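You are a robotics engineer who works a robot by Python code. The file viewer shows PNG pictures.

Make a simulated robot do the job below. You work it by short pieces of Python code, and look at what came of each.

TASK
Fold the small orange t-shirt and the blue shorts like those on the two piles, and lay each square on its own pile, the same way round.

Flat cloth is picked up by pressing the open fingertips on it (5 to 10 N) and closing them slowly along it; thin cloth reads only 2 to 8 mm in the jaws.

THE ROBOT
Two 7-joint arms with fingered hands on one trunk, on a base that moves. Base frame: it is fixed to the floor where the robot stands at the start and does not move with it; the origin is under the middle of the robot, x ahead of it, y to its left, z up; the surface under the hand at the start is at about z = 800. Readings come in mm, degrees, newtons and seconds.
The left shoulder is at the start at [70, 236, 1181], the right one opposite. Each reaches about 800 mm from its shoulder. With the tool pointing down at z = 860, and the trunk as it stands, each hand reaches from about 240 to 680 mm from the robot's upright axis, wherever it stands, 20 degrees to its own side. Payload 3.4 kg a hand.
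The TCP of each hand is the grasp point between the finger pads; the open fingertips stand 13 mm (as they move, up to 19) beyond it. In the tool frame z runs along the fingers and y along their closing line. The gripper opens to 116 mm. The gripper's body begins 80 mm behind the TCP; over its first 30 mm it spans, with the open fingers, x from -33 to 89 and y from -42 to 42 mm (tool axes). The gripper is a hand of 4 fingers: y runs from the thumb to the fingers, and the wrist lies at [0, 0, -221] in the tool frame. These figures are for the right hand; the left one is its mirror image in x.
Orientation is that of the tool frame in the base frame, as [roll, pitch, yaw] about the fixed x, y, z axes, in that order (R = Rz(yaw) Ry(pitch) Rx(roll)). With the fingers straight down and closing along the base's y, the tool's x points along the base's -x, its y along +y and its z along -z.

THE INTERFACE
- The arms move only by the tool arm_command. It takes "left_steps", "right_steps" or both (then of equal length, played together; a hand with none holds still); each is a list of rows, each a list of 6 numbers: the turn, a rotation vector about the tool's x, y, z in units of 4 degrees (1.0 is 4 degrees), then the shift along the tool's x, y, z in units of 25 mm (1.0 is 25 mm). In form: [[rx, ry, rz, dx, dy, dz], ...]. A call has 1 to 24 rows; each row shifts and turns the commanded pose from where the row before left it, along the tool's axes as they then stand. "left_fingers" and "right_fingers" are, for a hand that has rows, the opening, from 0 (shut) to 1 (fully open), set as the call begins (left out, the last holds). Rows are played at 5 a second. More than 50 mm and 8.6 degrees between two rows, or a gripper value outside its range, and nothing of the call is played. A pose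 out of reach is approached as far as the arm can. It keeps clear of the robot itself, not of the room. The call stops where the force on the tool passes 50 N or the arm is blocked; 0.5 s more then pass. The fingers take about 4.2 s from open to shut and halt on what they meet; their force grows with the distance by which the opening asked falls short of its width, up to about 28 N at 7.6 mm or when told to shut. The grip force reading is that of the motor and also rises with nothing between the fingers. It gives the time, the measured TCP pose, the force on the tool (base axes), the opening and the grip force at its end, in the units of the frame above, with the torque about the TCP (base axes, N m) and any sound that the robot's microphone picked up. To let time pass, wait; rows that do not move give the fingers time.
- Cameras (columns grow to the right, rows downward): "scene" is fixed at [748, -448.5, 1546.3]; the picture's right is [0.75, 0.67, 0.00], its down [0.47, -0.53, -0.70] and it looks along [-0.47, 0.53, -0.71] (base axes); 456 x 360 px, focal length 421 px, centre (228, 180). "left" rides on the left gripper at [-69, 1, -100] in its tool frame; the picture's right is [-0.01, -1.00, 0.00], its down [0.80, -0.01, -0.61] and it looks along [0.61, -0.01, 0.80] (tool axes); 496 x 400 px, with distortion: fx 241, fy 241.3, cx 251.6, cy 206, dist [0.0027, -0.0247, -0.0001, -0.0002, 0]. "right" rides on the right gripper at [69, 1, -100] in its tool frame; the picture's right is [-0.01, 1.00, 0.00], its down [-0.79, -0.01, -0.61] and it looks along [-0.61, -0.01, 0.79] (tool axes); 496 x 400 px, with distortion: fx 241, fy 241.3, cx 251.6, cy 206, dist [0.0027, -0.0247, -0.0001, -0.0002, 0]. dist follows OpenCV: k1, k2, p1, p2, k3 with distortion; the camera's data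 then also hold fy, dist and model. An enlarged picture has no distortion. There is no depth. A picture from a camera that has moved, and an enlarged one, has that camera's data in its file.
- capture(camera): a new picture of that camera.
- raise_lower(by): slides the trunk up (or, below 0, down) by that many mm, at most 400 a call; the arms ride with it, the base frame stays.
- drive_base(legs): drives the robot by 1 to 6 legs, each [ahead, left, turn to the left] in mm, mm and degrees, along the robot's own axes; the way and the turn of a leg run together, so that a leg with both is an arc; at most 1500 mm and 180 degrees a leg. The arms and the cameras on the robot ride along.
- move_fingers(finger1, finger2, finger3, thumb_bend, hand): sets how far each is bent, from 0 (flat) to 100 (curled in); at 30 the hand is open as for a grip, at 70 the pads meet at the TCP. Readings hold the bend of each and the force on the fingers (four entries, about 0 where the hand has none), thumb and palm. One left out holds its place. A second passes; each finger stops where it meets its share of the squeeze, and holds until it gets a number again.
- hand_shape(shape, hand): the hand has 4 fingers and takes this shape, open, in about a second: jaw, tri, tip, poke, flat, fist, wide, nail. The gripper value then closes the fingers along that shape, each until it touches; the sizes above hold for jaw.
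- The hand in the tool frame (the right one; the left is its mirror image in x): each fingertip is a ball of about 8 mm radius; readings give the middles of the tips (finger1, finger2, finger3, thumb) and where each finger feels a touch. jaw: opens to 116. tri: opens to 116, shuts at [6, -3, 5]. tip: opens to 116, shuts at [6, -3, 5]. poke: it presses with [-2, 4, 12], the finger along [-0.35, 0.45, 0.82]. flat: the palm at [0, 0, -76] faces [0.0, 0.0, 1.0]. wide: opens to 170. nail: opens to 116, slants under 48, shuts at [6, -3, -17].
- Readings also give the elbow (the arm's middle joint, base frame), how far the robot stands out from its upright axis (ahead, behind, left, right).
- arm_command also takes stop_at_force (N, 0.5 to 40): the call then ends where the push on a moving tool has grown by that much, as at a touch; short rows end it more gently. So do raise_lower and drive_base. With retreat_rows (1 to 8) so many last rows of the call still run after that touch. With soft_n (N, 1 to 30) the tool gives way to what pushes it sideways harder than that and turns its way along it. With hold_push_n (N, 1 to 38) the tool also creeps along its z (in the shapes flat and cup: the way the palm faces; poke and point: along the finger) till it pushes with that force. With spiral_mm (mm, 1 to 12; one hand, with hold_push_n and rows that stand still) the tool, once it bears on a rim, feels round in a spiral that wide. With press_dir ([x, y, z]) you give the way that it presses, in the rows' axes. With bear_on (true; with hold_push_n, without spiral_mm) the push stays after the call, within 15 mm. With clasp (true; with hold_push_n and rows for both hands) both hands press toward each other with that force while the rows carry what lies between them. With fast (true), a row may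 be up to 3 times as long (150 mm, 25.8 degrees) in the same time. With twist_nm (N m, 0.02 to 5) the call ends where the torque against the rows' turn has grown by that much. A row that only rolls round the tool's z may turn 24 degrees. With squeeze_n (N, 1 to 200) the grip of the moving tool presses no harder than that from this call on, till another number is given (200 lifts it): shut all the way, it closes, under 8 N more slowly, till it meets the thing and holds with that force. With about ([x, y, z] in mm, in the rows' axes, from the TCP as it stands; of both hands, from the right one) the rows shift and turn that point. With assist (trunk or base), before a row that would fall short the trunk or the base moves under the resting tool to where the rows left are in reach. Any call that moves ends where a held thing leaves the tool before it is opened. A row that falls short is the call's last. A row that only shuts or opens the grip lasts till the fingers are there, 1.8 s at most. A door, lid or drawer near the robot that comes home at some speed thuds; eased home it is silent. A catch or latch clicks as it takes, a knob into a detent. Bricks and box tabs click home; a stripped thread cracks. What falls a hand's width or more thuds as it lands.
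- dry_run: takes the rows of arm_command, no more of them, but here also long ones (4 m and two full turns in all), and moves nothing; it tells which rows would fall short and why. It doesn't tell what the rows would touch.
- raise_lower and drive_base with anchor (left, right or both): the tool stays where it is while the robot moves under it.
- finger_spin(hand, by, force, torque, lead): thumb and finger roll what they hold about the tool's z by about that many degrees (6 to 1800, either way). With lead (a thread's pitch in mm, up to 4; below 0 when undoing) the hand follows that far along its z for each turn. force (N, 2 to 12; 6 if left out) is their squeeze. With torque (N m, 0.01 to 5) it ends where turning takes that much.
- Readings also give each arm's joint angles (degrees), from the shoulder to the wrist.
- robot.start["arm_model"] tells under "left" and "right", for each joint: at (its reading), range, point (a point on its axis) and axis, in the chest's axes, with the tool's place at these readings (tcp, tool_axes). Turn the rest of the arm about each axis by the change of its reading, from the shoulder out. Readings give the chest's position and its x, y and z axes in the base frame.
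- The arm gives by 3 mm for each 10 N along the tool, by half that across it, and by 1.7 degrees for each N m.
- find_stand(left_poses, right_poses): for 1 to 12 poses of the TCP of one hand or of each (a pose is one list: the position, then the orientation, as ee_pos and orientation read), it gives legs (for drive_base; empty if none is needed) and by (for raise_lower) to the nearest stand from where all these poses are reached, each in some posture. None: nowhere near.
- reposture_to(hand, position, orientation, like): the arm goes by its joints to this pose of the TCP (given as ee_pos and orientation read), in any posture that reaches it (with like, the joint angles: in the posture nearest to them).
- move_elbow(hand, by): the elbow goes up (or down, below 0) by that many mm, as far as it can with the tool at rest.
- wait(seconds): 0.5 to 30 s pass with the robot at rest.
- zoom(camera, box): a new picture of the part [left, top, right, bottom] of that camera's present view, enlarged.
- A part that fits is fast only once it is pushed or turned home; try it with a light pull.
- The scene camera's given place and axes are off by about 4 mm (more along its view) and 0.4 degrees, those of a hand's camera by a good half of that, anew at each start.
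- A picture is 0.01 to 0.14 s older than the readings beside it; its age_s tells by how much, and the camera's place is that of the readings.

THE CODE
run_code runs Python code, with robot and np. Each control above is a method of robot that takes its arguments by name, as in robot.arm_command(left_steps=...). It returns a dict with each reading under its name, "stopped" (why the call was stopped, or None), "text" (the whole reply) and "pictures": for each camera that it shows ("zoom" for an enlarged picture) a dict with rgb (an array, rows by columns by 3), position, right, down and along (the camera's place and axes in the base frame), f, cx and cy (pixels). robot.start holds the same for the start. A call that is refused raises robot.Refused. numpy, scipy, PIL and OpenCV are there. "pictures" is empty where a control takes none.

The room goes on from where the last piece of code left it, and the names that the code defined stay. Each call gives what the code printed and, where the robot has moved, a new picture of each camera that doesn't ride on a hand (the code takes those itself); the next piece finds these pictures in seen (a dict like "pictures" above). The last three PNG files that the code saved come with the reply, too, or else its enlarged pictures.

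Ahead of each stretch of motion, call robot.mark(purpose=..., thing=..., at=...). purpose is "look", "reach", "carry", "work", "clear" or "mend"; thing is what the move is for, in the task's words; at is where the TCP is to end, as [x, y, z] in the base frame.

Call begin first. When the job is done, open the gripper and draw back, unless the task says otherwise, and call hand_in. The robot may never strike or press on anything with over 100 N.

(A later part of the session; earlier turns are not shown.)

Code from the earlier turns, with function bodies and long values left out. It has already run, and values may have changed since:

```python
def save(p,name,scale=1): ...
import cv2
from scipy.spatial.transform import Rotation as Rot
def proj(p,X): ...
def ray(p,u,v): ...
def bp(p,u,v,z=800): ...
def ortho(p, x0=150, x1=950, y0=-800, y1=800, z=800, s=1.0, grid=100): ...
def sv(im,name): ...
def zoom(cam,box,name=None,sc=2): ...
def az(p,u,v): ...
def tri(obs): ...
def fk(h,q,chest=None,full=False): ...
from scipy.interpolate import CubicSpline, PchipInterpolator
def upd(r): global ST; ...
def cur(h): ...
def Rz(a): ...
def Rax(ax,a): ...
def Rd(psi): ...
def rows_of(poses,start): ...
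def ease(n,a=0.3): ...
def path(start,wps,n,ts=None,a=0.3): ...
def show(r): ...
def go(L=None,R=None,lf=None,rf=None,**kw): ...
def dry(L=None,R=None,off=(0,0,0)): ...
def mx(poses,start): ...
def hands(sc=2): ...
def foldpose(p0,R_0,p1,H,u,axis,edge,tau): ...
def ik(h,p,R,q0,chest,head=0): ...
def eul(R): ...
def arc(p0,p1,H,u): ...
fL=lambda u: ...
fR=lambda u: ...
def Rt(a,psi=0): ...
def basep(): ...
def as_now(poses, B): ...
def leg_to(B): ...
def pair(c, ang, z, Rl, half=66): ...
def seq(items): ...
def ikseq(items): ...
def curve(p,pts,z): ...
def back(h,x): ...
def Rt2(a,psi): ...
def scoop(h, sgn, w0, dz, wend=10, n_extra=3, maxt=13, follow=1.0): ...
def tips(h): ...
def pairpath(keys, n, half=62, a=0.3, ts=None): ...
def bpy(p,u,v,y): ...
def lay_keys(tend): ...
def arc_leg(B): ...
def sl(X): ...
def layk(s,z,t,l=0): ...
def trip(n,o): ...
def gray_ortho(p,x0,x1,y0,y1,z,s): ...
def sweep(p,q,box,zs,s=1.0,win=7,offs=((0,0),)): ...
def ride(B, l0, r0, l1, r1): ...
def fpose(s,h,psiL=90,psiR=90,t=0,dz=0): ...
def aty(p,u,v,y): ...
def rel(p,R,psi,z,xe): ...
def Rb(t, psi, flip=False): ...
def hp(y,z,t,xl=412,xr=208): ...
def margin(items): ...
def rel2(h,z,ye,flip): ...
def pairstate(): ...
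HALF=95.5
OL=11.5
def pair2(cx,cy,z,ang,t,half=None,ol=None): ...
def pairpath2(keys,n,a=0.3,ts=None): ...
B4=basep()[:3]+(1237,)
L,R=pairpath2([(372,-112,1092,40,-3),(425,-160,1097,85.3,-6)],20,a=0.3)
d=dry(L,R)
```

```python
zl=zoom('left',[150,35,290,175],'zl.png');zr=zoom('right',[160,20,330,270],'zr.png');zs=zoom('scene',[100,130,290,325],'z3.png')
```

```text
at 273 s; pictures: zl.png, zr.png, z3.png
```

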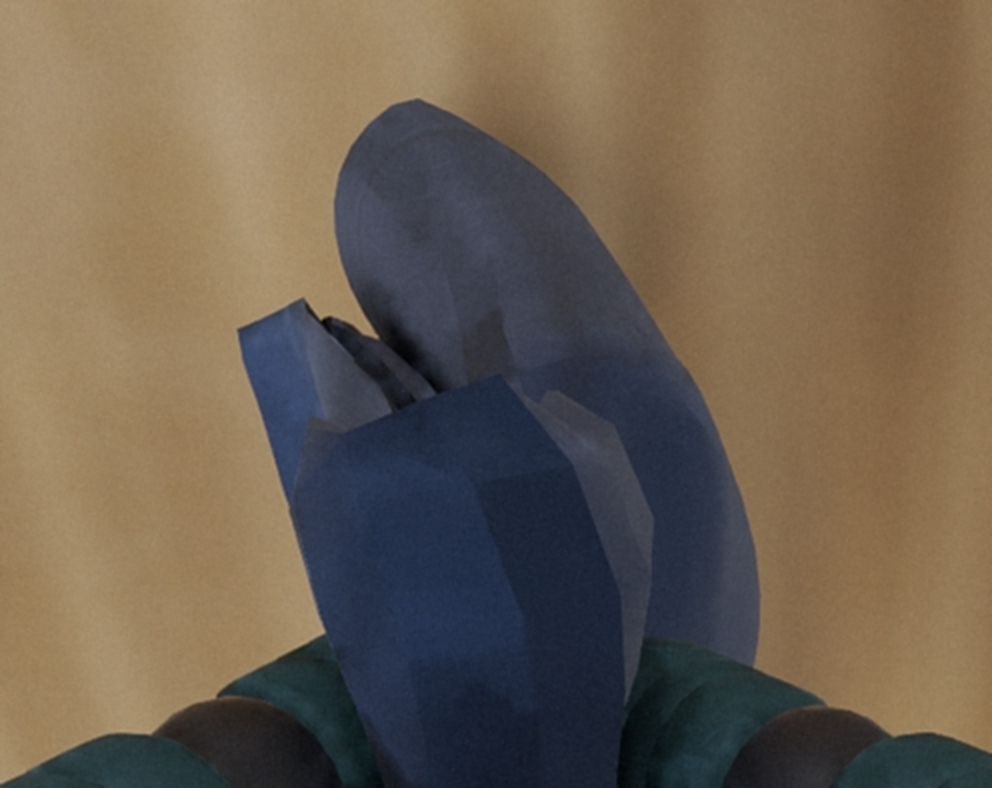

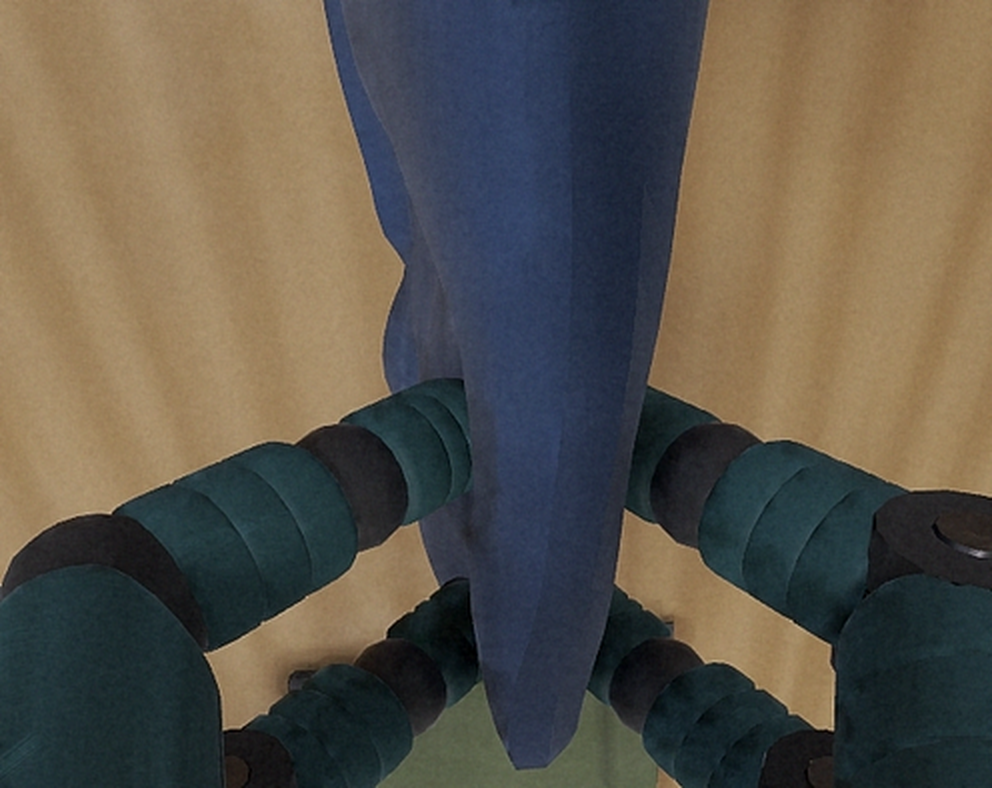

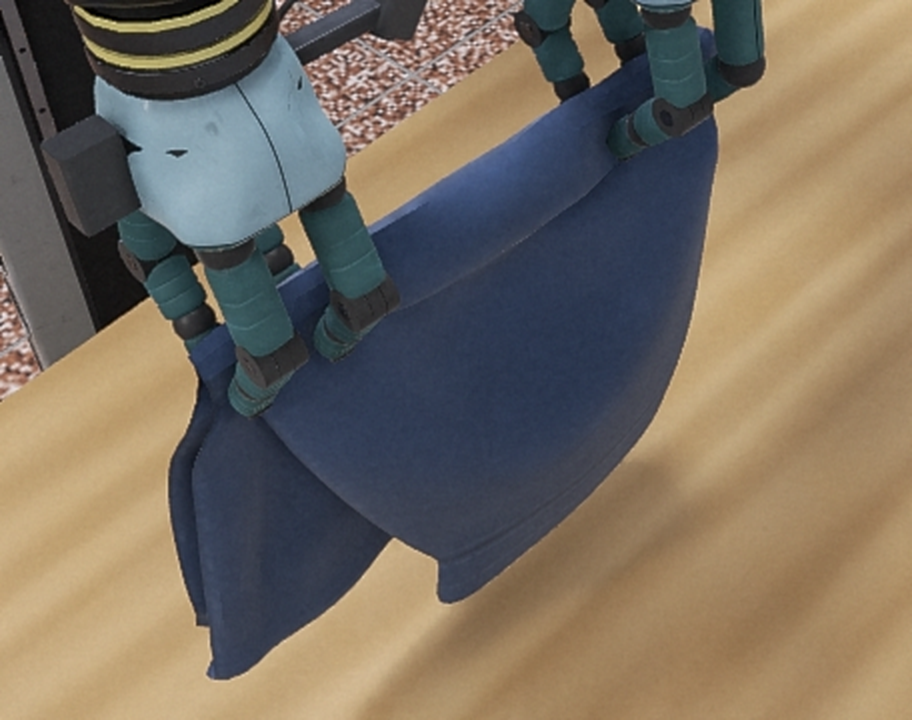

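```python
def pframe():
    pl,Ql=cur('left');pr,Qr=cur('right');ql=pl+Ql.apply([0,OL,0]);c=(ql+pr)/2;e=(ql-pr);e[2]=0;e/=np.linalg.norm(e);f=np.array([e[1],-e[0],0]);return c,f,e
c0,f0,e0=pframe()
loc=lambda X:np.round([(X-c0)@f0,(X-c0)@e0,X[2]-c0[2]])
for uv in[(655,415),(668,385),(640,437)]:
    X,e=tri([(zl,416/2,100/2),(zs,uv[0]/2,uv[1]/2)]);print('waist fold corner (ahead,left,up)',loc(X),e)
def atl(p,u,v,l):
    d=ray(p,u,v);o=np.asarray(p['position'])+[-6,0,0];return o+d*(l-(o-c0)@e0)/(d@e0)
for l in(-30,-40,-50): print('waist side corner',loc(atl(zs,447/2,600/2,l)),loc(atl(zs,438/2,557/2,l)))
for l in(-140,-150,-160): print('hem corners',loc(atl(zs,212/2,677/2,l)),loc(atl(zs,198/2,625/2,l)))
print('tab',loc(atl(zs,192/2,345/2,-132)))
def atz(p,u,v,z): return loc(bp(p,u,v,c0[2]+z))
for z in(-150,-170,-190): print('inner hem',atz(zl,240/2,330/2,z),atz(zl,303/2,300/2,z))
for z in(-200,-220,-240): print('waist',atz(zl,416/2,100/2,z),atz(zl,336/2,200/2,z))
for z in(-80,-120,-160): print('belly',atz(zl,759/2,600/2,z))
for z in(10,25): print('tab end',atz(zl,500/2,377/2,z))
```

```text
waist fold corner (ahead,left,up) [ -16.  136. -276.] [array([ 9.8, -8.6]), array([-5. , -1.2])]
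waist fold corner (ahead,left,up) [ -13.  139. -247.] [array([ 13.8, -11.8]), array([-6.6, -1.6])]
waist fold corner (ahead,left,up) [ -19.  132. -299.] [array([ 4.7, -4.2]), array([-2.5, -0.6])]
waist side corner [   0.  -30. -259.] [  -3.  -30. -222.]
waist side corner [  15.  -40. -228.] [  12.  -40. -193.]
waist side corner [  30.  -50. -198.] [  26.  -50. -164.]
hem corners [ -47. -140. -260.] [ -42. -140. -202.]
hem corners [ -15. -150. -201.] [ -10. -150. -148.]
hem corners [  17. -160. -143.] [  21. -160.  -95.]
tab [  21. -132.   52.]
inner hem [ -46.  111. -150.] [ -35.  115. -150.]
inner hem [ -50.  106. -170.] [ -38.  111. -170.]
inner hem [ -54.  102. -190.] [ -41.  107. -190.]
waist [ -16.  139. -200.] [ -33.  123. -200.]
waist [ -17.  137. -220.] [ -35.  120. -220.]
waist [ -18.  135. -240.] [ -38.  117. -240.]
belly [ 33.  89. -80.]
belly [  40.   73. -120.]
belly [  47.   56. -160.]
tab end [ -0. 143.  10.]
tab end [ -0. 146.  25.]
at 273 s; pictures: none, as the robot has not moved
```

```python
im=cv2.resize(np.asarray(zs['rgb']).astype(np.uint8),None,fx=2,fy=2,interpolation=cv2.INTER_CUBIC);im=np.ascontiguousarray(im)
for h in('left','right'):
    for t in tips(h):
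        u,v=proj(zs,t)*2;cv2.circle(im,(int(u),int(v)),3,(255,0,0),-1)
for z in(-190,-210,-230,-250):
    X=bp(zl,416/2,100/2,c0[2]+z);u,v=proj(zs,X)*2;cv2.circle(im,(int(u),int(v)),3,(255,255,0),-1)
    X=c0+f0*15+e0*-39+[0,0,z];u,v=proj(zs,X)*2;cv2.circle(im,(int(u),int(v)),3,(0,255,0),-1)
sv(im,'z1.png')
```

```text
at 273 s; pictures: z1.png
```

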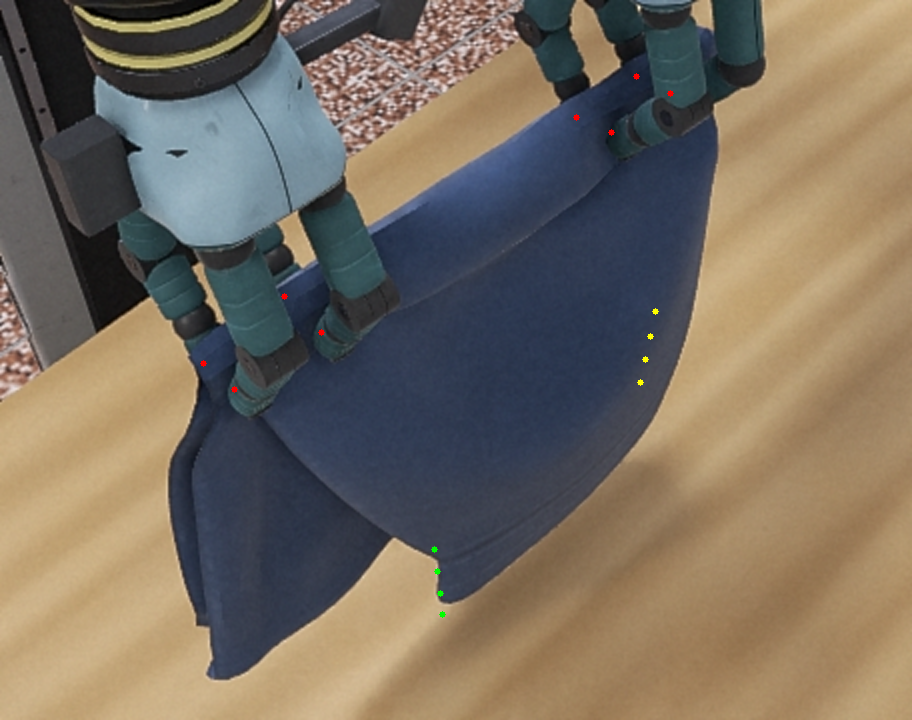

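```python
robot.mark(purpose='carry',thing='blue shorts to their pile',at=[285,-785,856])
r=show(robot.drive_base(legs=[arc_leg((-28,-465,-11))]))
L,R=pairpath2([(512,-650,1088,90,-7),(522,-689,1066,90,-8)],13,a=0.35)
chk=[pair2(*k) for k in[(430,-689,1012,90,-11),(285,-689,855,90,-20),(225,-689,860,90,4)]]
d=dry(L+[k[0] for k in chk],R+[k[1] for k in chk])
if 'every row' in d['text']:
    r=go(L,R)
    P3=hands()
```

```text
t 275.9 stopped None base [-29.8, -461.7, -11.0] chest [-25.4, -460.2, 1235.9]
  left [498.4, -435.1, 1098.9] [-173.8, -0.1, -90.0] F [-0.4, -0.8, -0.9] w 8.2 gf 28.5 q [105.8, 33.8, -95.4, 92.8, -82.7, 90.5, 69.6]
  right [487.1, -625.8, 1098.9] [173.6, 0.2, 90.3] F [0.2, 0.7, -1.2] w 14.2 gf 27.7 q [97.9, 22.0, -85.8, 80.4, -89.0, 93.9, -132.7]
every row is in reach
t 280.1 stopped None base [-29.8, -461.8, -11.0] chest [-25.1, -462.3, 1235.9]
  left [533.6, -594.9, 1067.3] [-172.2, 0.2, -90.1] F [-0.8, -1.8, -0.6] w 8.2 gf 28.3 q [99.7, -2.7, -96.4, 50.7, -85.4, 87.4, 63.9]
  right [522.0, -786.7, 1065.7] [172.0, -0.1, 89.9] F [0.0, 2.5, -1.1] w 14.2 gf 27.8 q [93.8, 36.1, -86.5, 71.9, -92.3, 88.9, -155.1]
   > left joints allow a turn about the tool's z of: [230.0, -110.0]
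   > right joints allow a turn about the tool's z of: [330.0, -10.0]
at 280 s; pictures: scene, left.png, right.png
```

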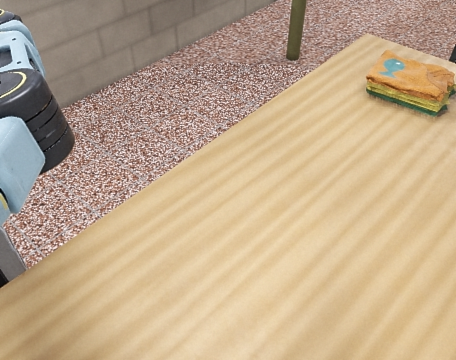

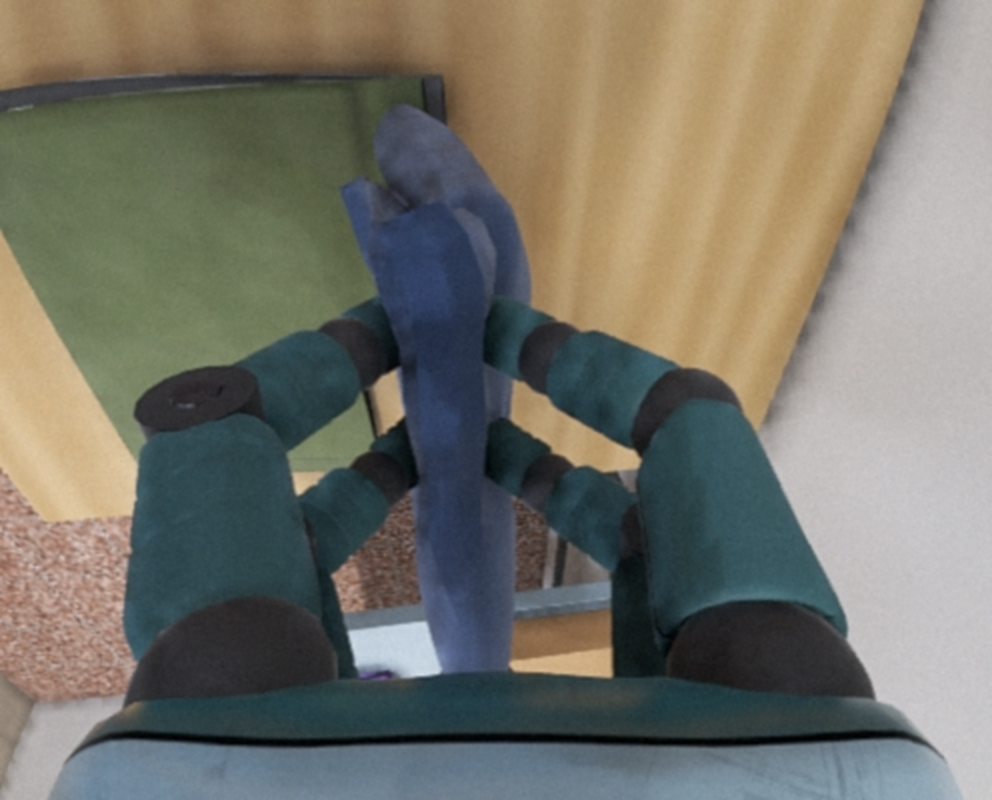

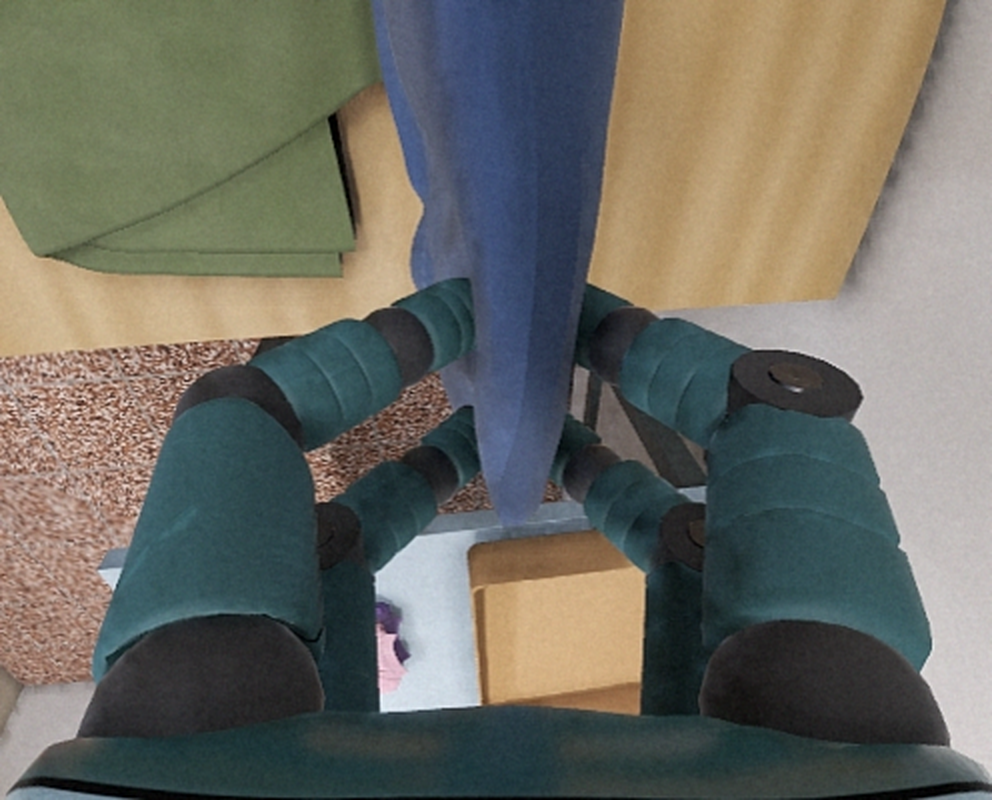

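```python
zl=zoom('left',[150,20,270,125],'zl.png')
pl_=P3['left']
print('green far',bp(pl_,423/2,78/2,826).round(),'grey far',bp(pl_,441/2,76/2,812).round(),'green edge',bp(pl_,2/2,111/2,830).round(),'grey edge',bp(pl_,2/2,92/2,815).round())
for z in(835,850,865): print('blue corner',bp(pl_,403/2,103/2,z).round())
pr_=P3['right'];print('green fold right',bp(pr_,38/2,257/2,828).round(),'hem',bp(pr_,356/2,251/2,820).round(),bp(pr_,343/2,277/2,815).round())
```

```text
green far [ 520. -540.  826.] grey far [ 531. -540.  812.] green edge [ 285. -546.  830.] grey edge [ 278. -537.  815.]
blue corner [ 508. -552.  835.]
blue corner [ 508. -550.  850.]
blue corner [ 509. -549.  865.]
green fold right [ 255. -817.  828.] hem [ 453. -831.  820.] [ 439. -850.  815.]
at 280 s; pictures: zl.png
```

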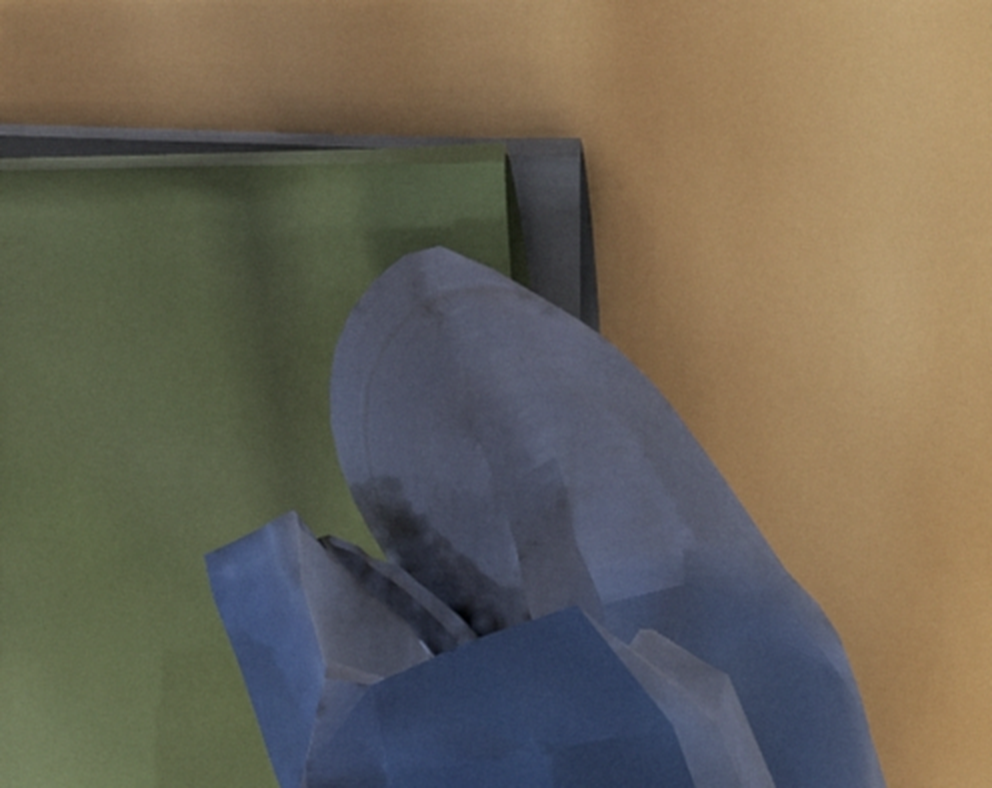

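```python
yc=-686
for tm in(-28,-22,-16):
    K=[(530,yc,1060,90,-9),(526,yc,1047,90,-10),(497,yc,1033,90,(-10+tm)/2+2),(468,yc,1013,90,tm+4),(452,yc,998,90,tm)]
    L,R=pairpath2(K,17,a=0.2)
    chk=[pair2(*k) for k in[(410,yc,950,90,tm),(340,yc,885,90,max(tm,-24)),(303,yc,855,90,-20)]]
    d=dry(L+[k[0] for k in chk],R+[k[1] for k in chk])
    if 'every row' in d['text']: break
print(tm)
if 'every row' in d['text']:
    r=go(L,R)
    P3=hands()
```

```text
every row is in reach
-28
t 284.6 stopped None base [-29.8, -461.8, -11.0] chest [-26.2, -462.4, 1235.9]
  left [461.5, -590.0, 1003.5] [-152.0, -0.2, -89.8] F [-0.7, -1.9, -0.7] w 8.1 gf 27.8 q [101.4, 5.6, -107.6, 92.7, -107.8, 77.4, 102.4]
  right [452.5, -780.2, 997.7] [152.1, 0.0, 90.0] F [0.7, 1.7, -0.6] w 14.0 gf 27.9 q [83.5, 61.9, -90.0, 114.5, -115.4, 65.8, -133.2]
   > left joints allow a turn about the tool's z of: [270.0, -100.0]
   > right joints allow a turn about the tool's z of: [310.0, -40.0]
at 285 s; pictures: scene, left.png, right.png
```

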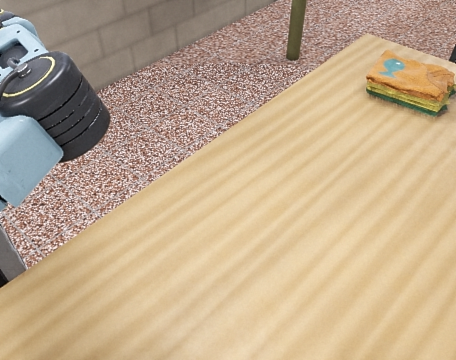

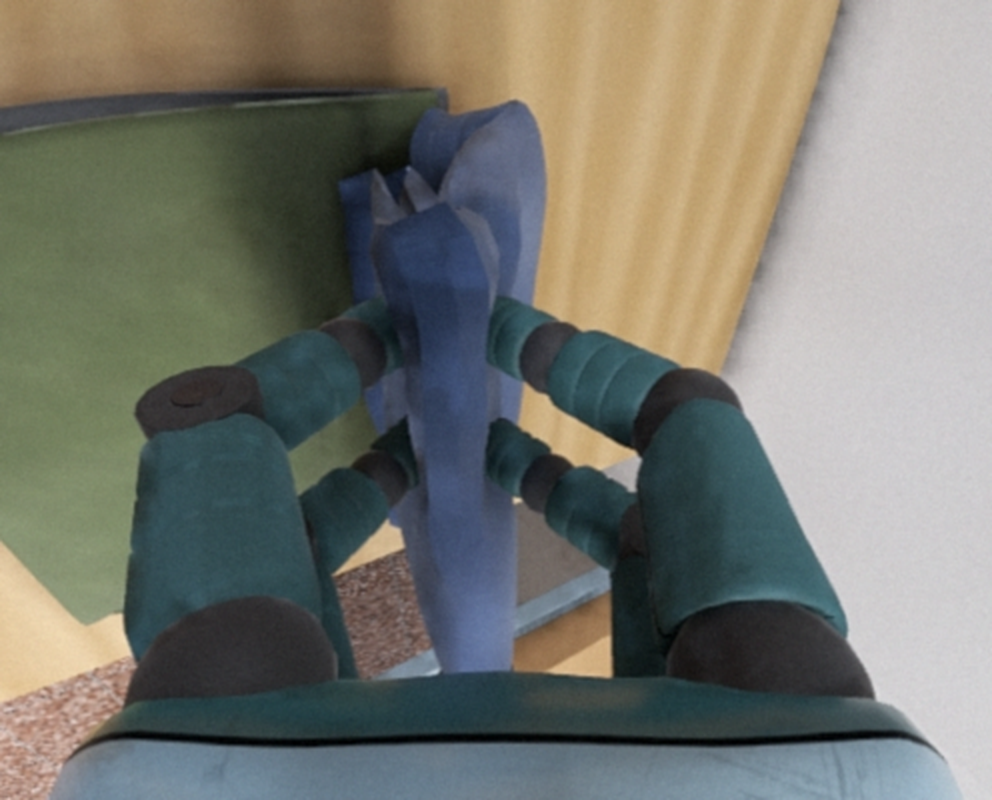

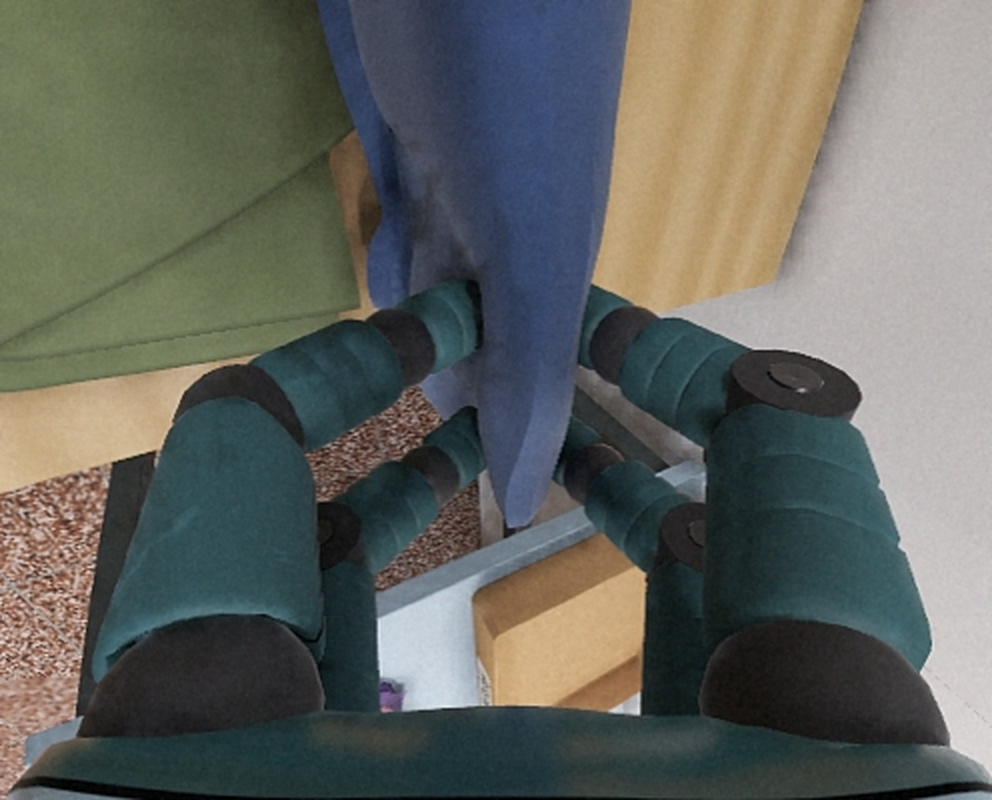

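```python
zl=zoom('left',[160,30,290,135],'zl.png');zr=zoom('right',[140,0,330,230],'zr.png')
pl_=P3['left']
for z in(828,850,880,910): print(z,'end',bp(pl_,432/2,109/2,z).round(),'belly',bp(pl_,516/2,100/2,z).round(),bp(pl_,547/2,170/2,z).round(),'hem',bp(pl_,339/2,183/2,z).round(),'R hem',bp(P3['right'],372/2,300/2,z).round())
print('green far',bp(pl_,436/2,92/2,826).round(),bp(pl_,445/2,88/2,812).round())
```

```text
828 end [ 515. -547.  828.] belly [ 563. -544.  828.] [ 585. -580.  828.] hem [ 464. -576.  828.] R hem [ 459. -825.  828.]
850 end [ 507. -544.  850.] belly [ 550. -542.  850.] [ 571. -575.  850.] hem [ 460. -571.  850.] R hem [ 454. -816.  850.]
880 end [ 495. -541.  880.] belly [ 533. -539.  880.] [ 551. -568.  880.] hem [ 454. -565.  880.] R hem [ 448. -802.  880.]
910 end [ 484. -538.  910.] belly [ 517. -537.  910.] [ 532. -561.  910.] hem [ 448. -559.  910.] R hem [ 442. -789.  910.]
green far [ 518. -540.  826.] [ 529. -539.  812.]
at 285 s; pictures: zl.png, zr.png
```

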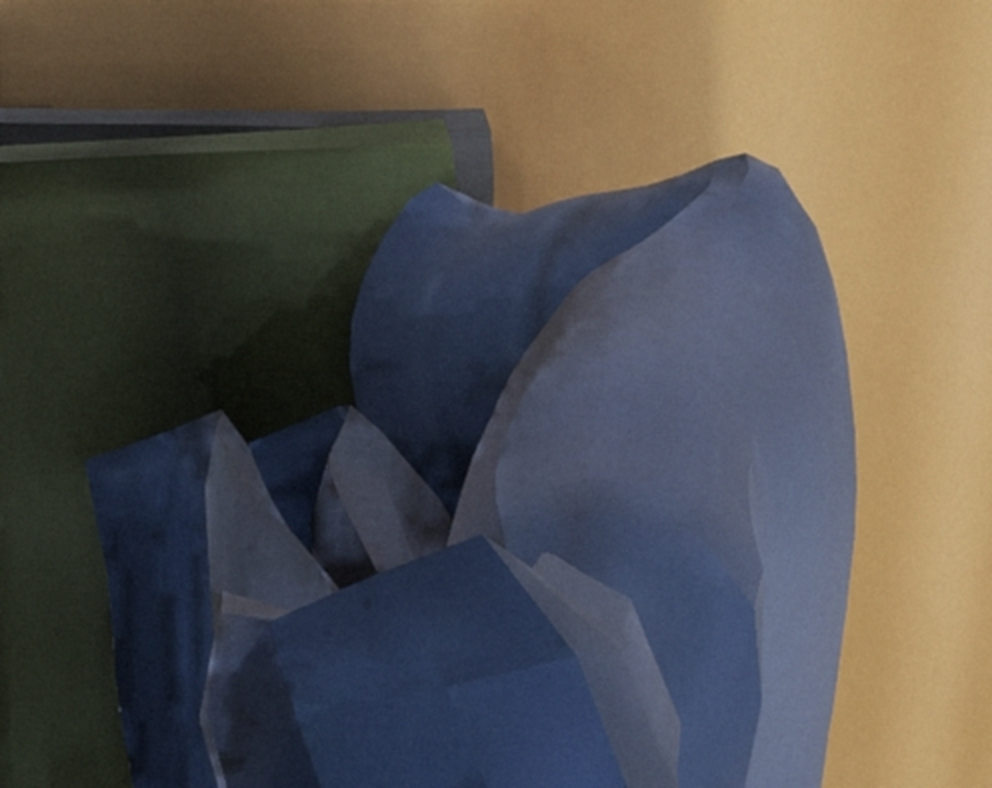

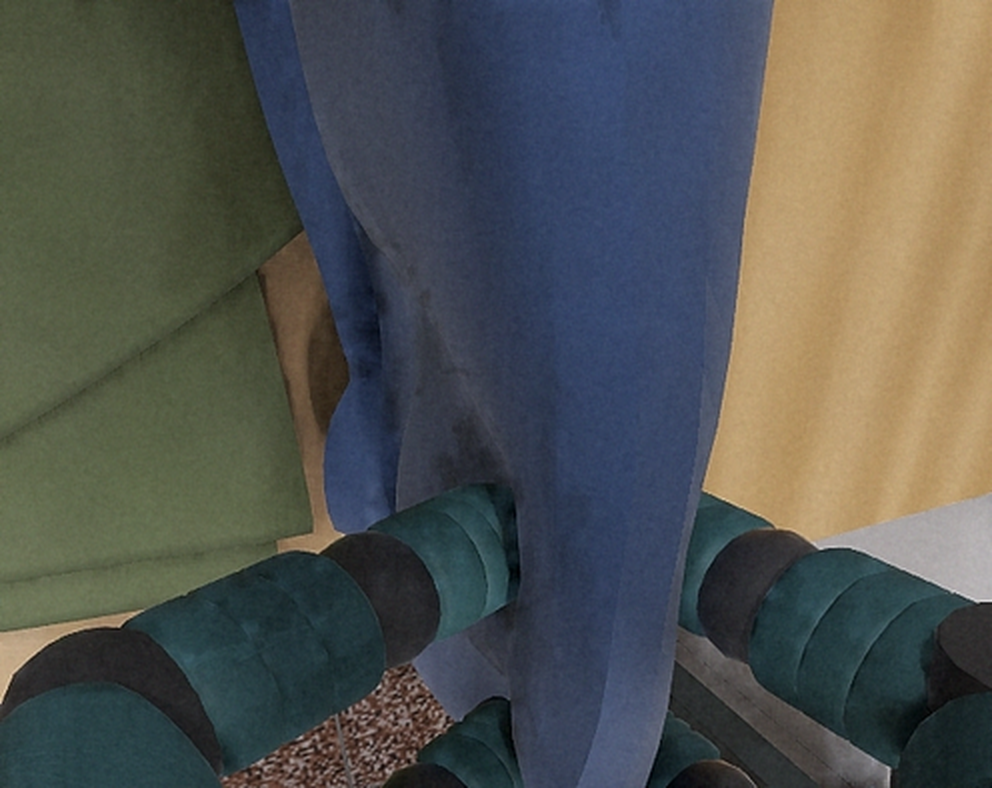

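```python
robot.mark(purpose='mend',thing='blue shorts: kink above the waistband',at=[378,-782,1003])
L,R=pairpath2([(378,yc,1003,90,-24)],10,a=0.3)
d=dry(L,R)
if 'every row' in d['text']:
    r=go(L,R)
    P3=hands();zl=zoom('left',[150,30,310,160],'zl.png')
```

```text
every row is in reach
t 286.9 stopped None base [-29.8, -461.8, -11.0] chest [-26.7, -462.4, 1236.6]
  left [388.7, -590.3, 1007.3] [-155.7, 0.1, -90.1] F [-0.7, -2.0, -1.1] w 8.1 gf 27.9 q [102.8, 4.6, -105.1, 102.6, -103.9, 81.6, 110.9]
  right [378.4, -780.8, 1003.4] [155.7, 0.1, 90.1] F [1.2, 1.7, -1.4] w 14.0 gf 28.7 q [83.4, 72.9, -89.0, 129.1, -113.2, 70.4, -131.2]
   > left joints allow a turn about the tool's z of: [280.0, -60.0]
   > right joints allow a turn about the tool's z of: [300.0, -40.0]
at 287 s; pictures: scene, left.png, right.png, zl.png
```

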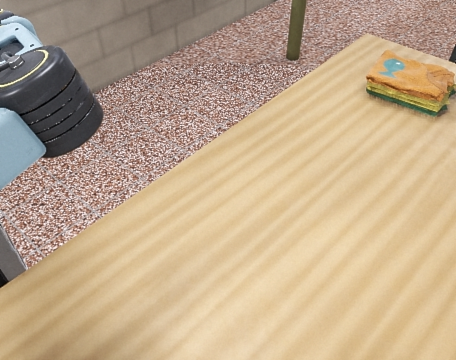

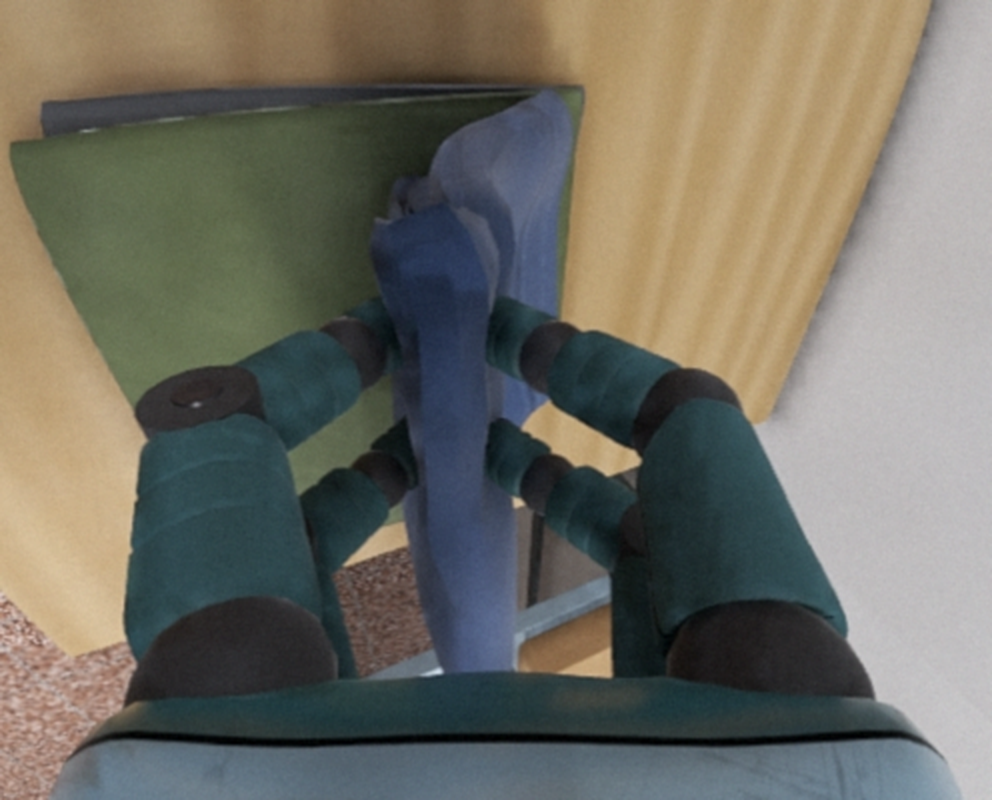

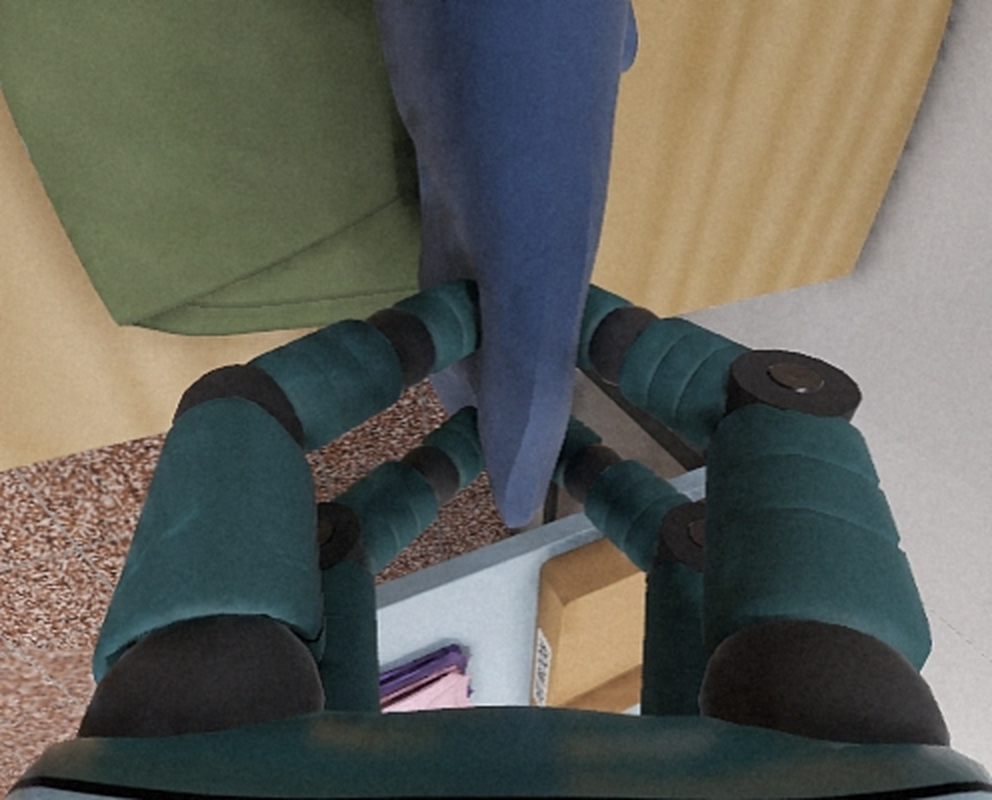

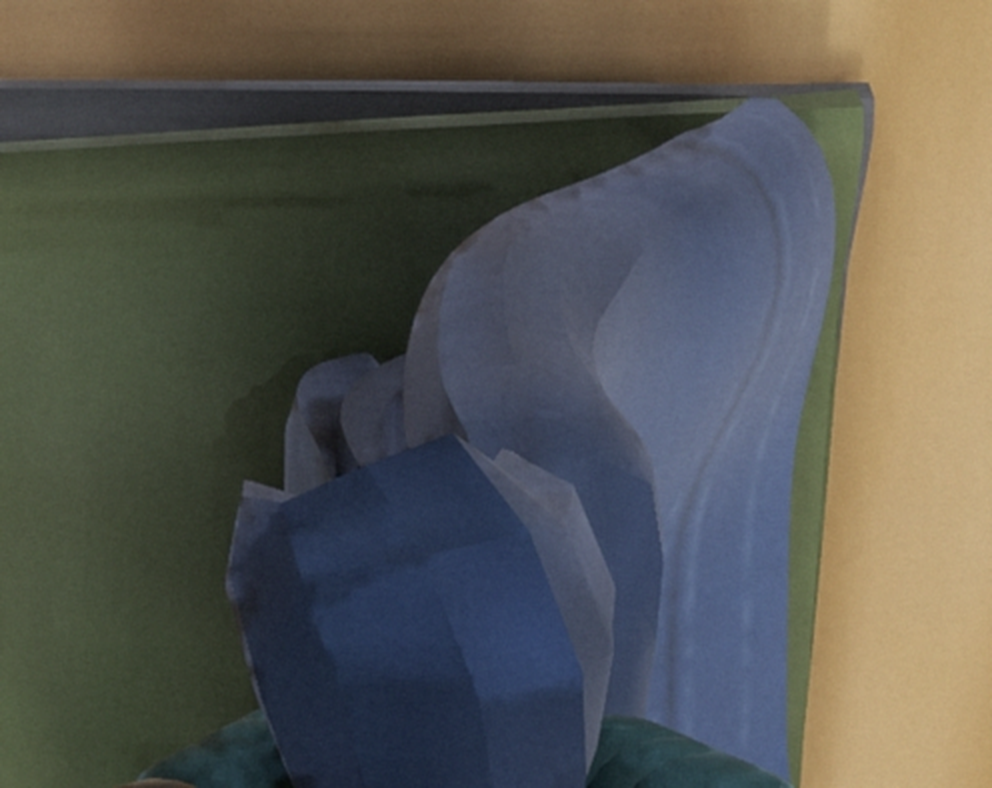

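```python
pl_=P3['left']
for z in(830,840,850):
    print(z,'waist edge',[bp(zl,u/2,v/2,z)[:2].round().tolist() for u,v in[(765,98),(833,200),(795,450),(787,700)]],'side corner',bp(pl_,550/2,402/2,z)[:2].round(),bp(P3['right'],637/2,40/2,z)[:2].round(),bp(P3['right'],625/2,70/2,z)[:2].round())
for z in(832,850,870): print(z,'leg bend',bp(zl,285/2,420/2,z).round(),bp(zl,360/2,353/2,z).round(),'waist belly',bp(zl,440/2,270/2,z).round())
print('green',bp(zl,862/2,100/2,826).round(),bp(zl,808/2,700/2,826).round(),bp(pl_,11/2,143/2,828).round(),bp(P3['right'],120/2,325/2,826).round())
zr=zoom('right',[170,0,340,230],'zr.png')
```

```text
830 waist edge [[496.0, -540.0], [512.0, -556.0], [507.0, -600.0], [510.0, -654.0]] side corner [ 512. -749.] [ 536. -710.] [ 530. -723.]
840 waist edge [[490.0, -539.0], [505.0, -555.0], [501.0, -597.0], [504.0, -649.0]] side corner [ 506. -741.] [ 529. -710.] [ 523. -723.]
850 waist edge [[485.0, -538.0], [499.0, -553.0], [495.0, -594.0], [498.0, -644.0]] side corner [ 500. -732.] [ 521. -710.] [ 516. -722.]
832 leg bend [ 404. -584.  832.] [ 418. -575.  832.] waist belly [ 433. -563.  832.]
850 leg bend [ 400. -580.  850.] [ 413. -571.  850.] waist belly [ 428. -560.  850.]
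870 leg bend [ 396. -575.  870.] [ 408. -567.  870.] waist belly [ 421. -557.  870.]
green [ 519. -541.  826.] [ 518. -657.  826.] [ 256. -547.  828.] [ 253. -818.  826.]
at 287 s; pictures: zr.png
```

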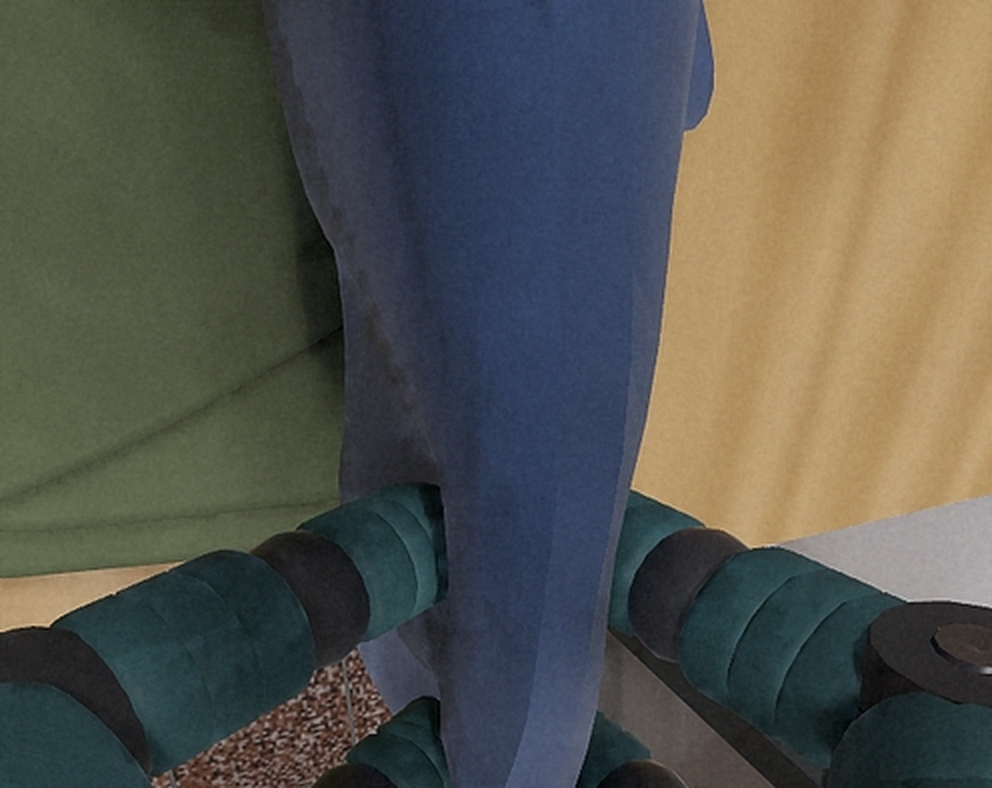

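```python
robot.mark(purpose='carry',thing='blue shorts onto their pile',at=[296,-782,856])
L,R=pairpath2([(425,yc,1003,90,-22),(438,yc,994,90,-22),(428,yc,976,90,-23),(402,yc,947,90,-24)],15,a=0.25)
d=dry(L,R)
if 'every row' in d['text']:
    r=go(L,R)
    P3=hands();zl=zoom('left',[150,30,310,160],'zl.png')
```

```text
every row is in reach
t 291.3 stopped None base [-29.8, -461.8, -11.0] chest [-26.6, -462.4, 1235.7]
  left [413.2, -591.3, 952.0] [-156.4, -0.1, -90.0] F [-0.7, -1.7, -0.4] w 8.1 gf 28.5 q [97.2, 3.5, -110.5, 96.3, -108.7, 75.6, 108.9]
  right [401.5, -782.1, 946.8] [156.4, 0.1, 90.0] F [0.9, 1.1, 0.2] w 14.0 gf 27.7 q [79.4, 67.1, -94.4, 120.9, -119.2, 63.8, -130.3]
   > left joints allow a turn about the tool's z of: [280.0, -90.0]
   > right joints allow a turn about the tool's z of: [310.0, -40.0]
at 291 s; pictures: scene, left.png, right.png, zl.png
```

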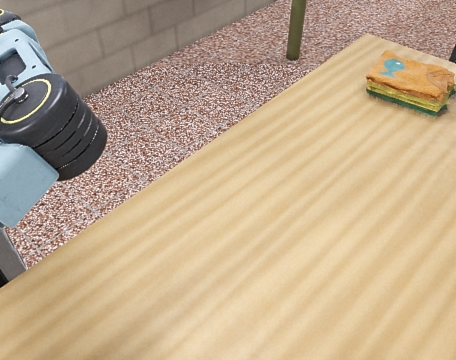

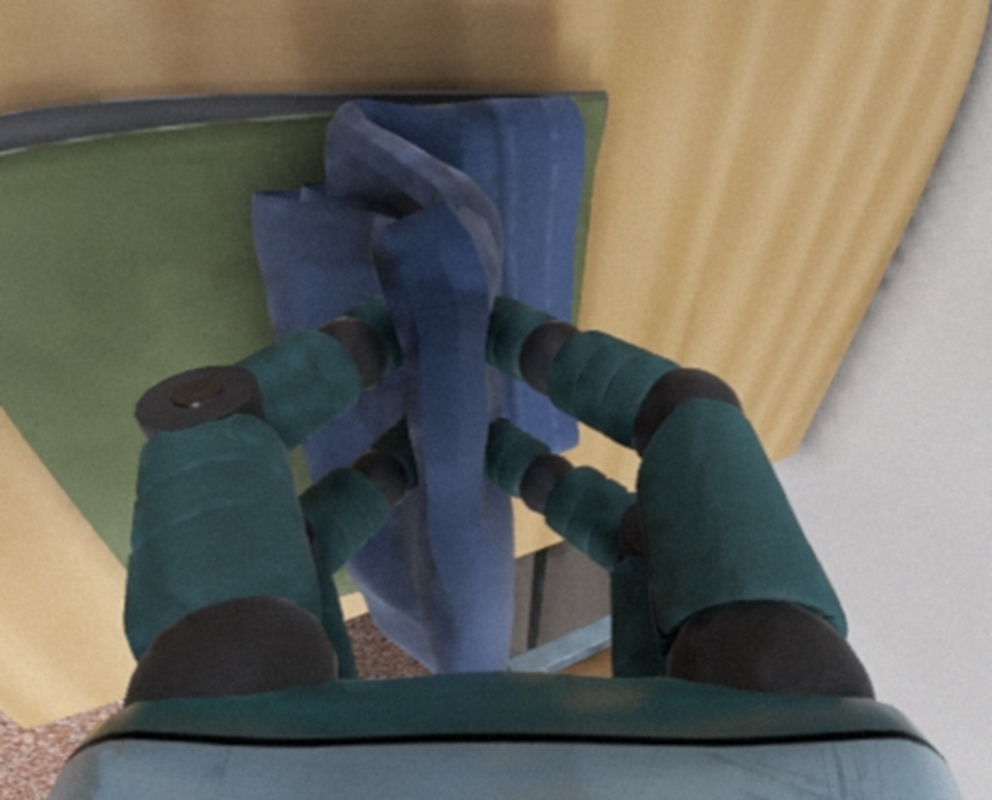

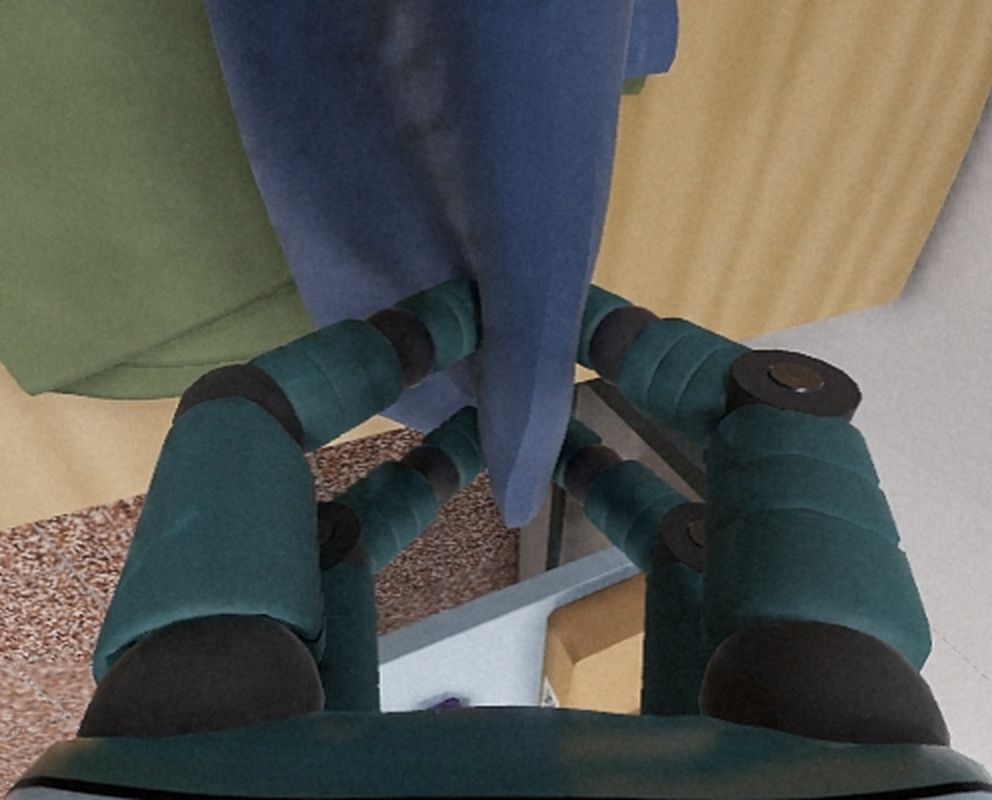

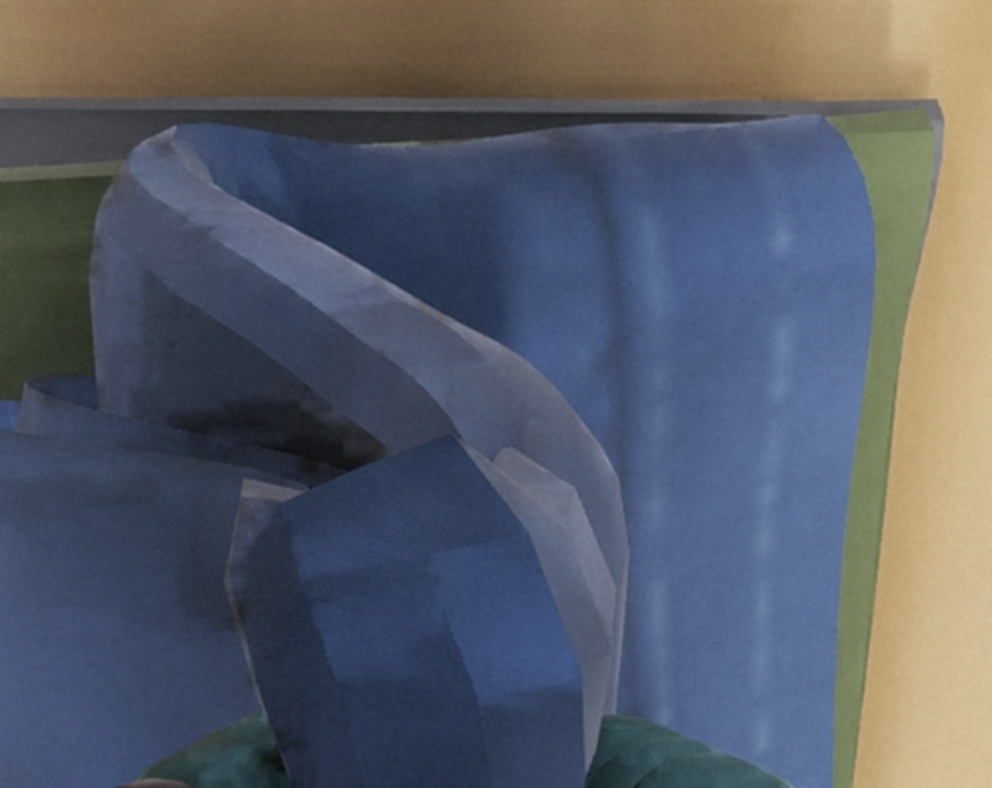

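```python
zl=zoom('left',[110,70,200,142],'zl.png');zr=zoom('right',[90,60,260,230],'zr.png')
pl_=P3['left']
for z in(832,850): print(z,'leg bend',bp(pl_,252/2,195/2,z).round(),bp(pl_,302/2,187/2,z).round(),'waist belly',bp(pl_,326/2,150/2,z).round(),'R',bp(P3['right'],300/2,290/2,z).round(),bp(P3['right'],207/2,2/2,z).round())
print('waist edge',[bp(pl_,u/2,v/2,838)[:2].round().tolist() for u,v in[(572,96),(585,150),(573,280),(578,445)]],bp(P3['right'],668/2,72/2,836).round(),'green',bp(P3['right'],640/2,94/2,824).round())
print('side edge',[bp(pl_,u/2,v/2,838)[:2].round().tolist() for u,v in[(500,98),(420,103)]])
```

```text
832 leg bend [ 364. -567.  832.] [ 382. -566.  832.] waist belly [ 394. -554.  832.] R [ 360. -794.  832.] [ 355. -700.  832.]
850 leg bend [ 365. -563.  850.] [ 381. -562.  850.] waist belly [ 392. -551.  850.] R [ 360. -787.  850.] [ 356. -701.  850.]
waist edge [[494.0, -539.0], [503.0, -559.0], [504.0, -619.0], [521.0, -739.0]] [ 528. -723.  836.] green [ 524. -732.  824.]
side edge [[462.0, -539.0], [429.0, -539.0]]
at 291 s; pictures: zl.png, zr.png
```

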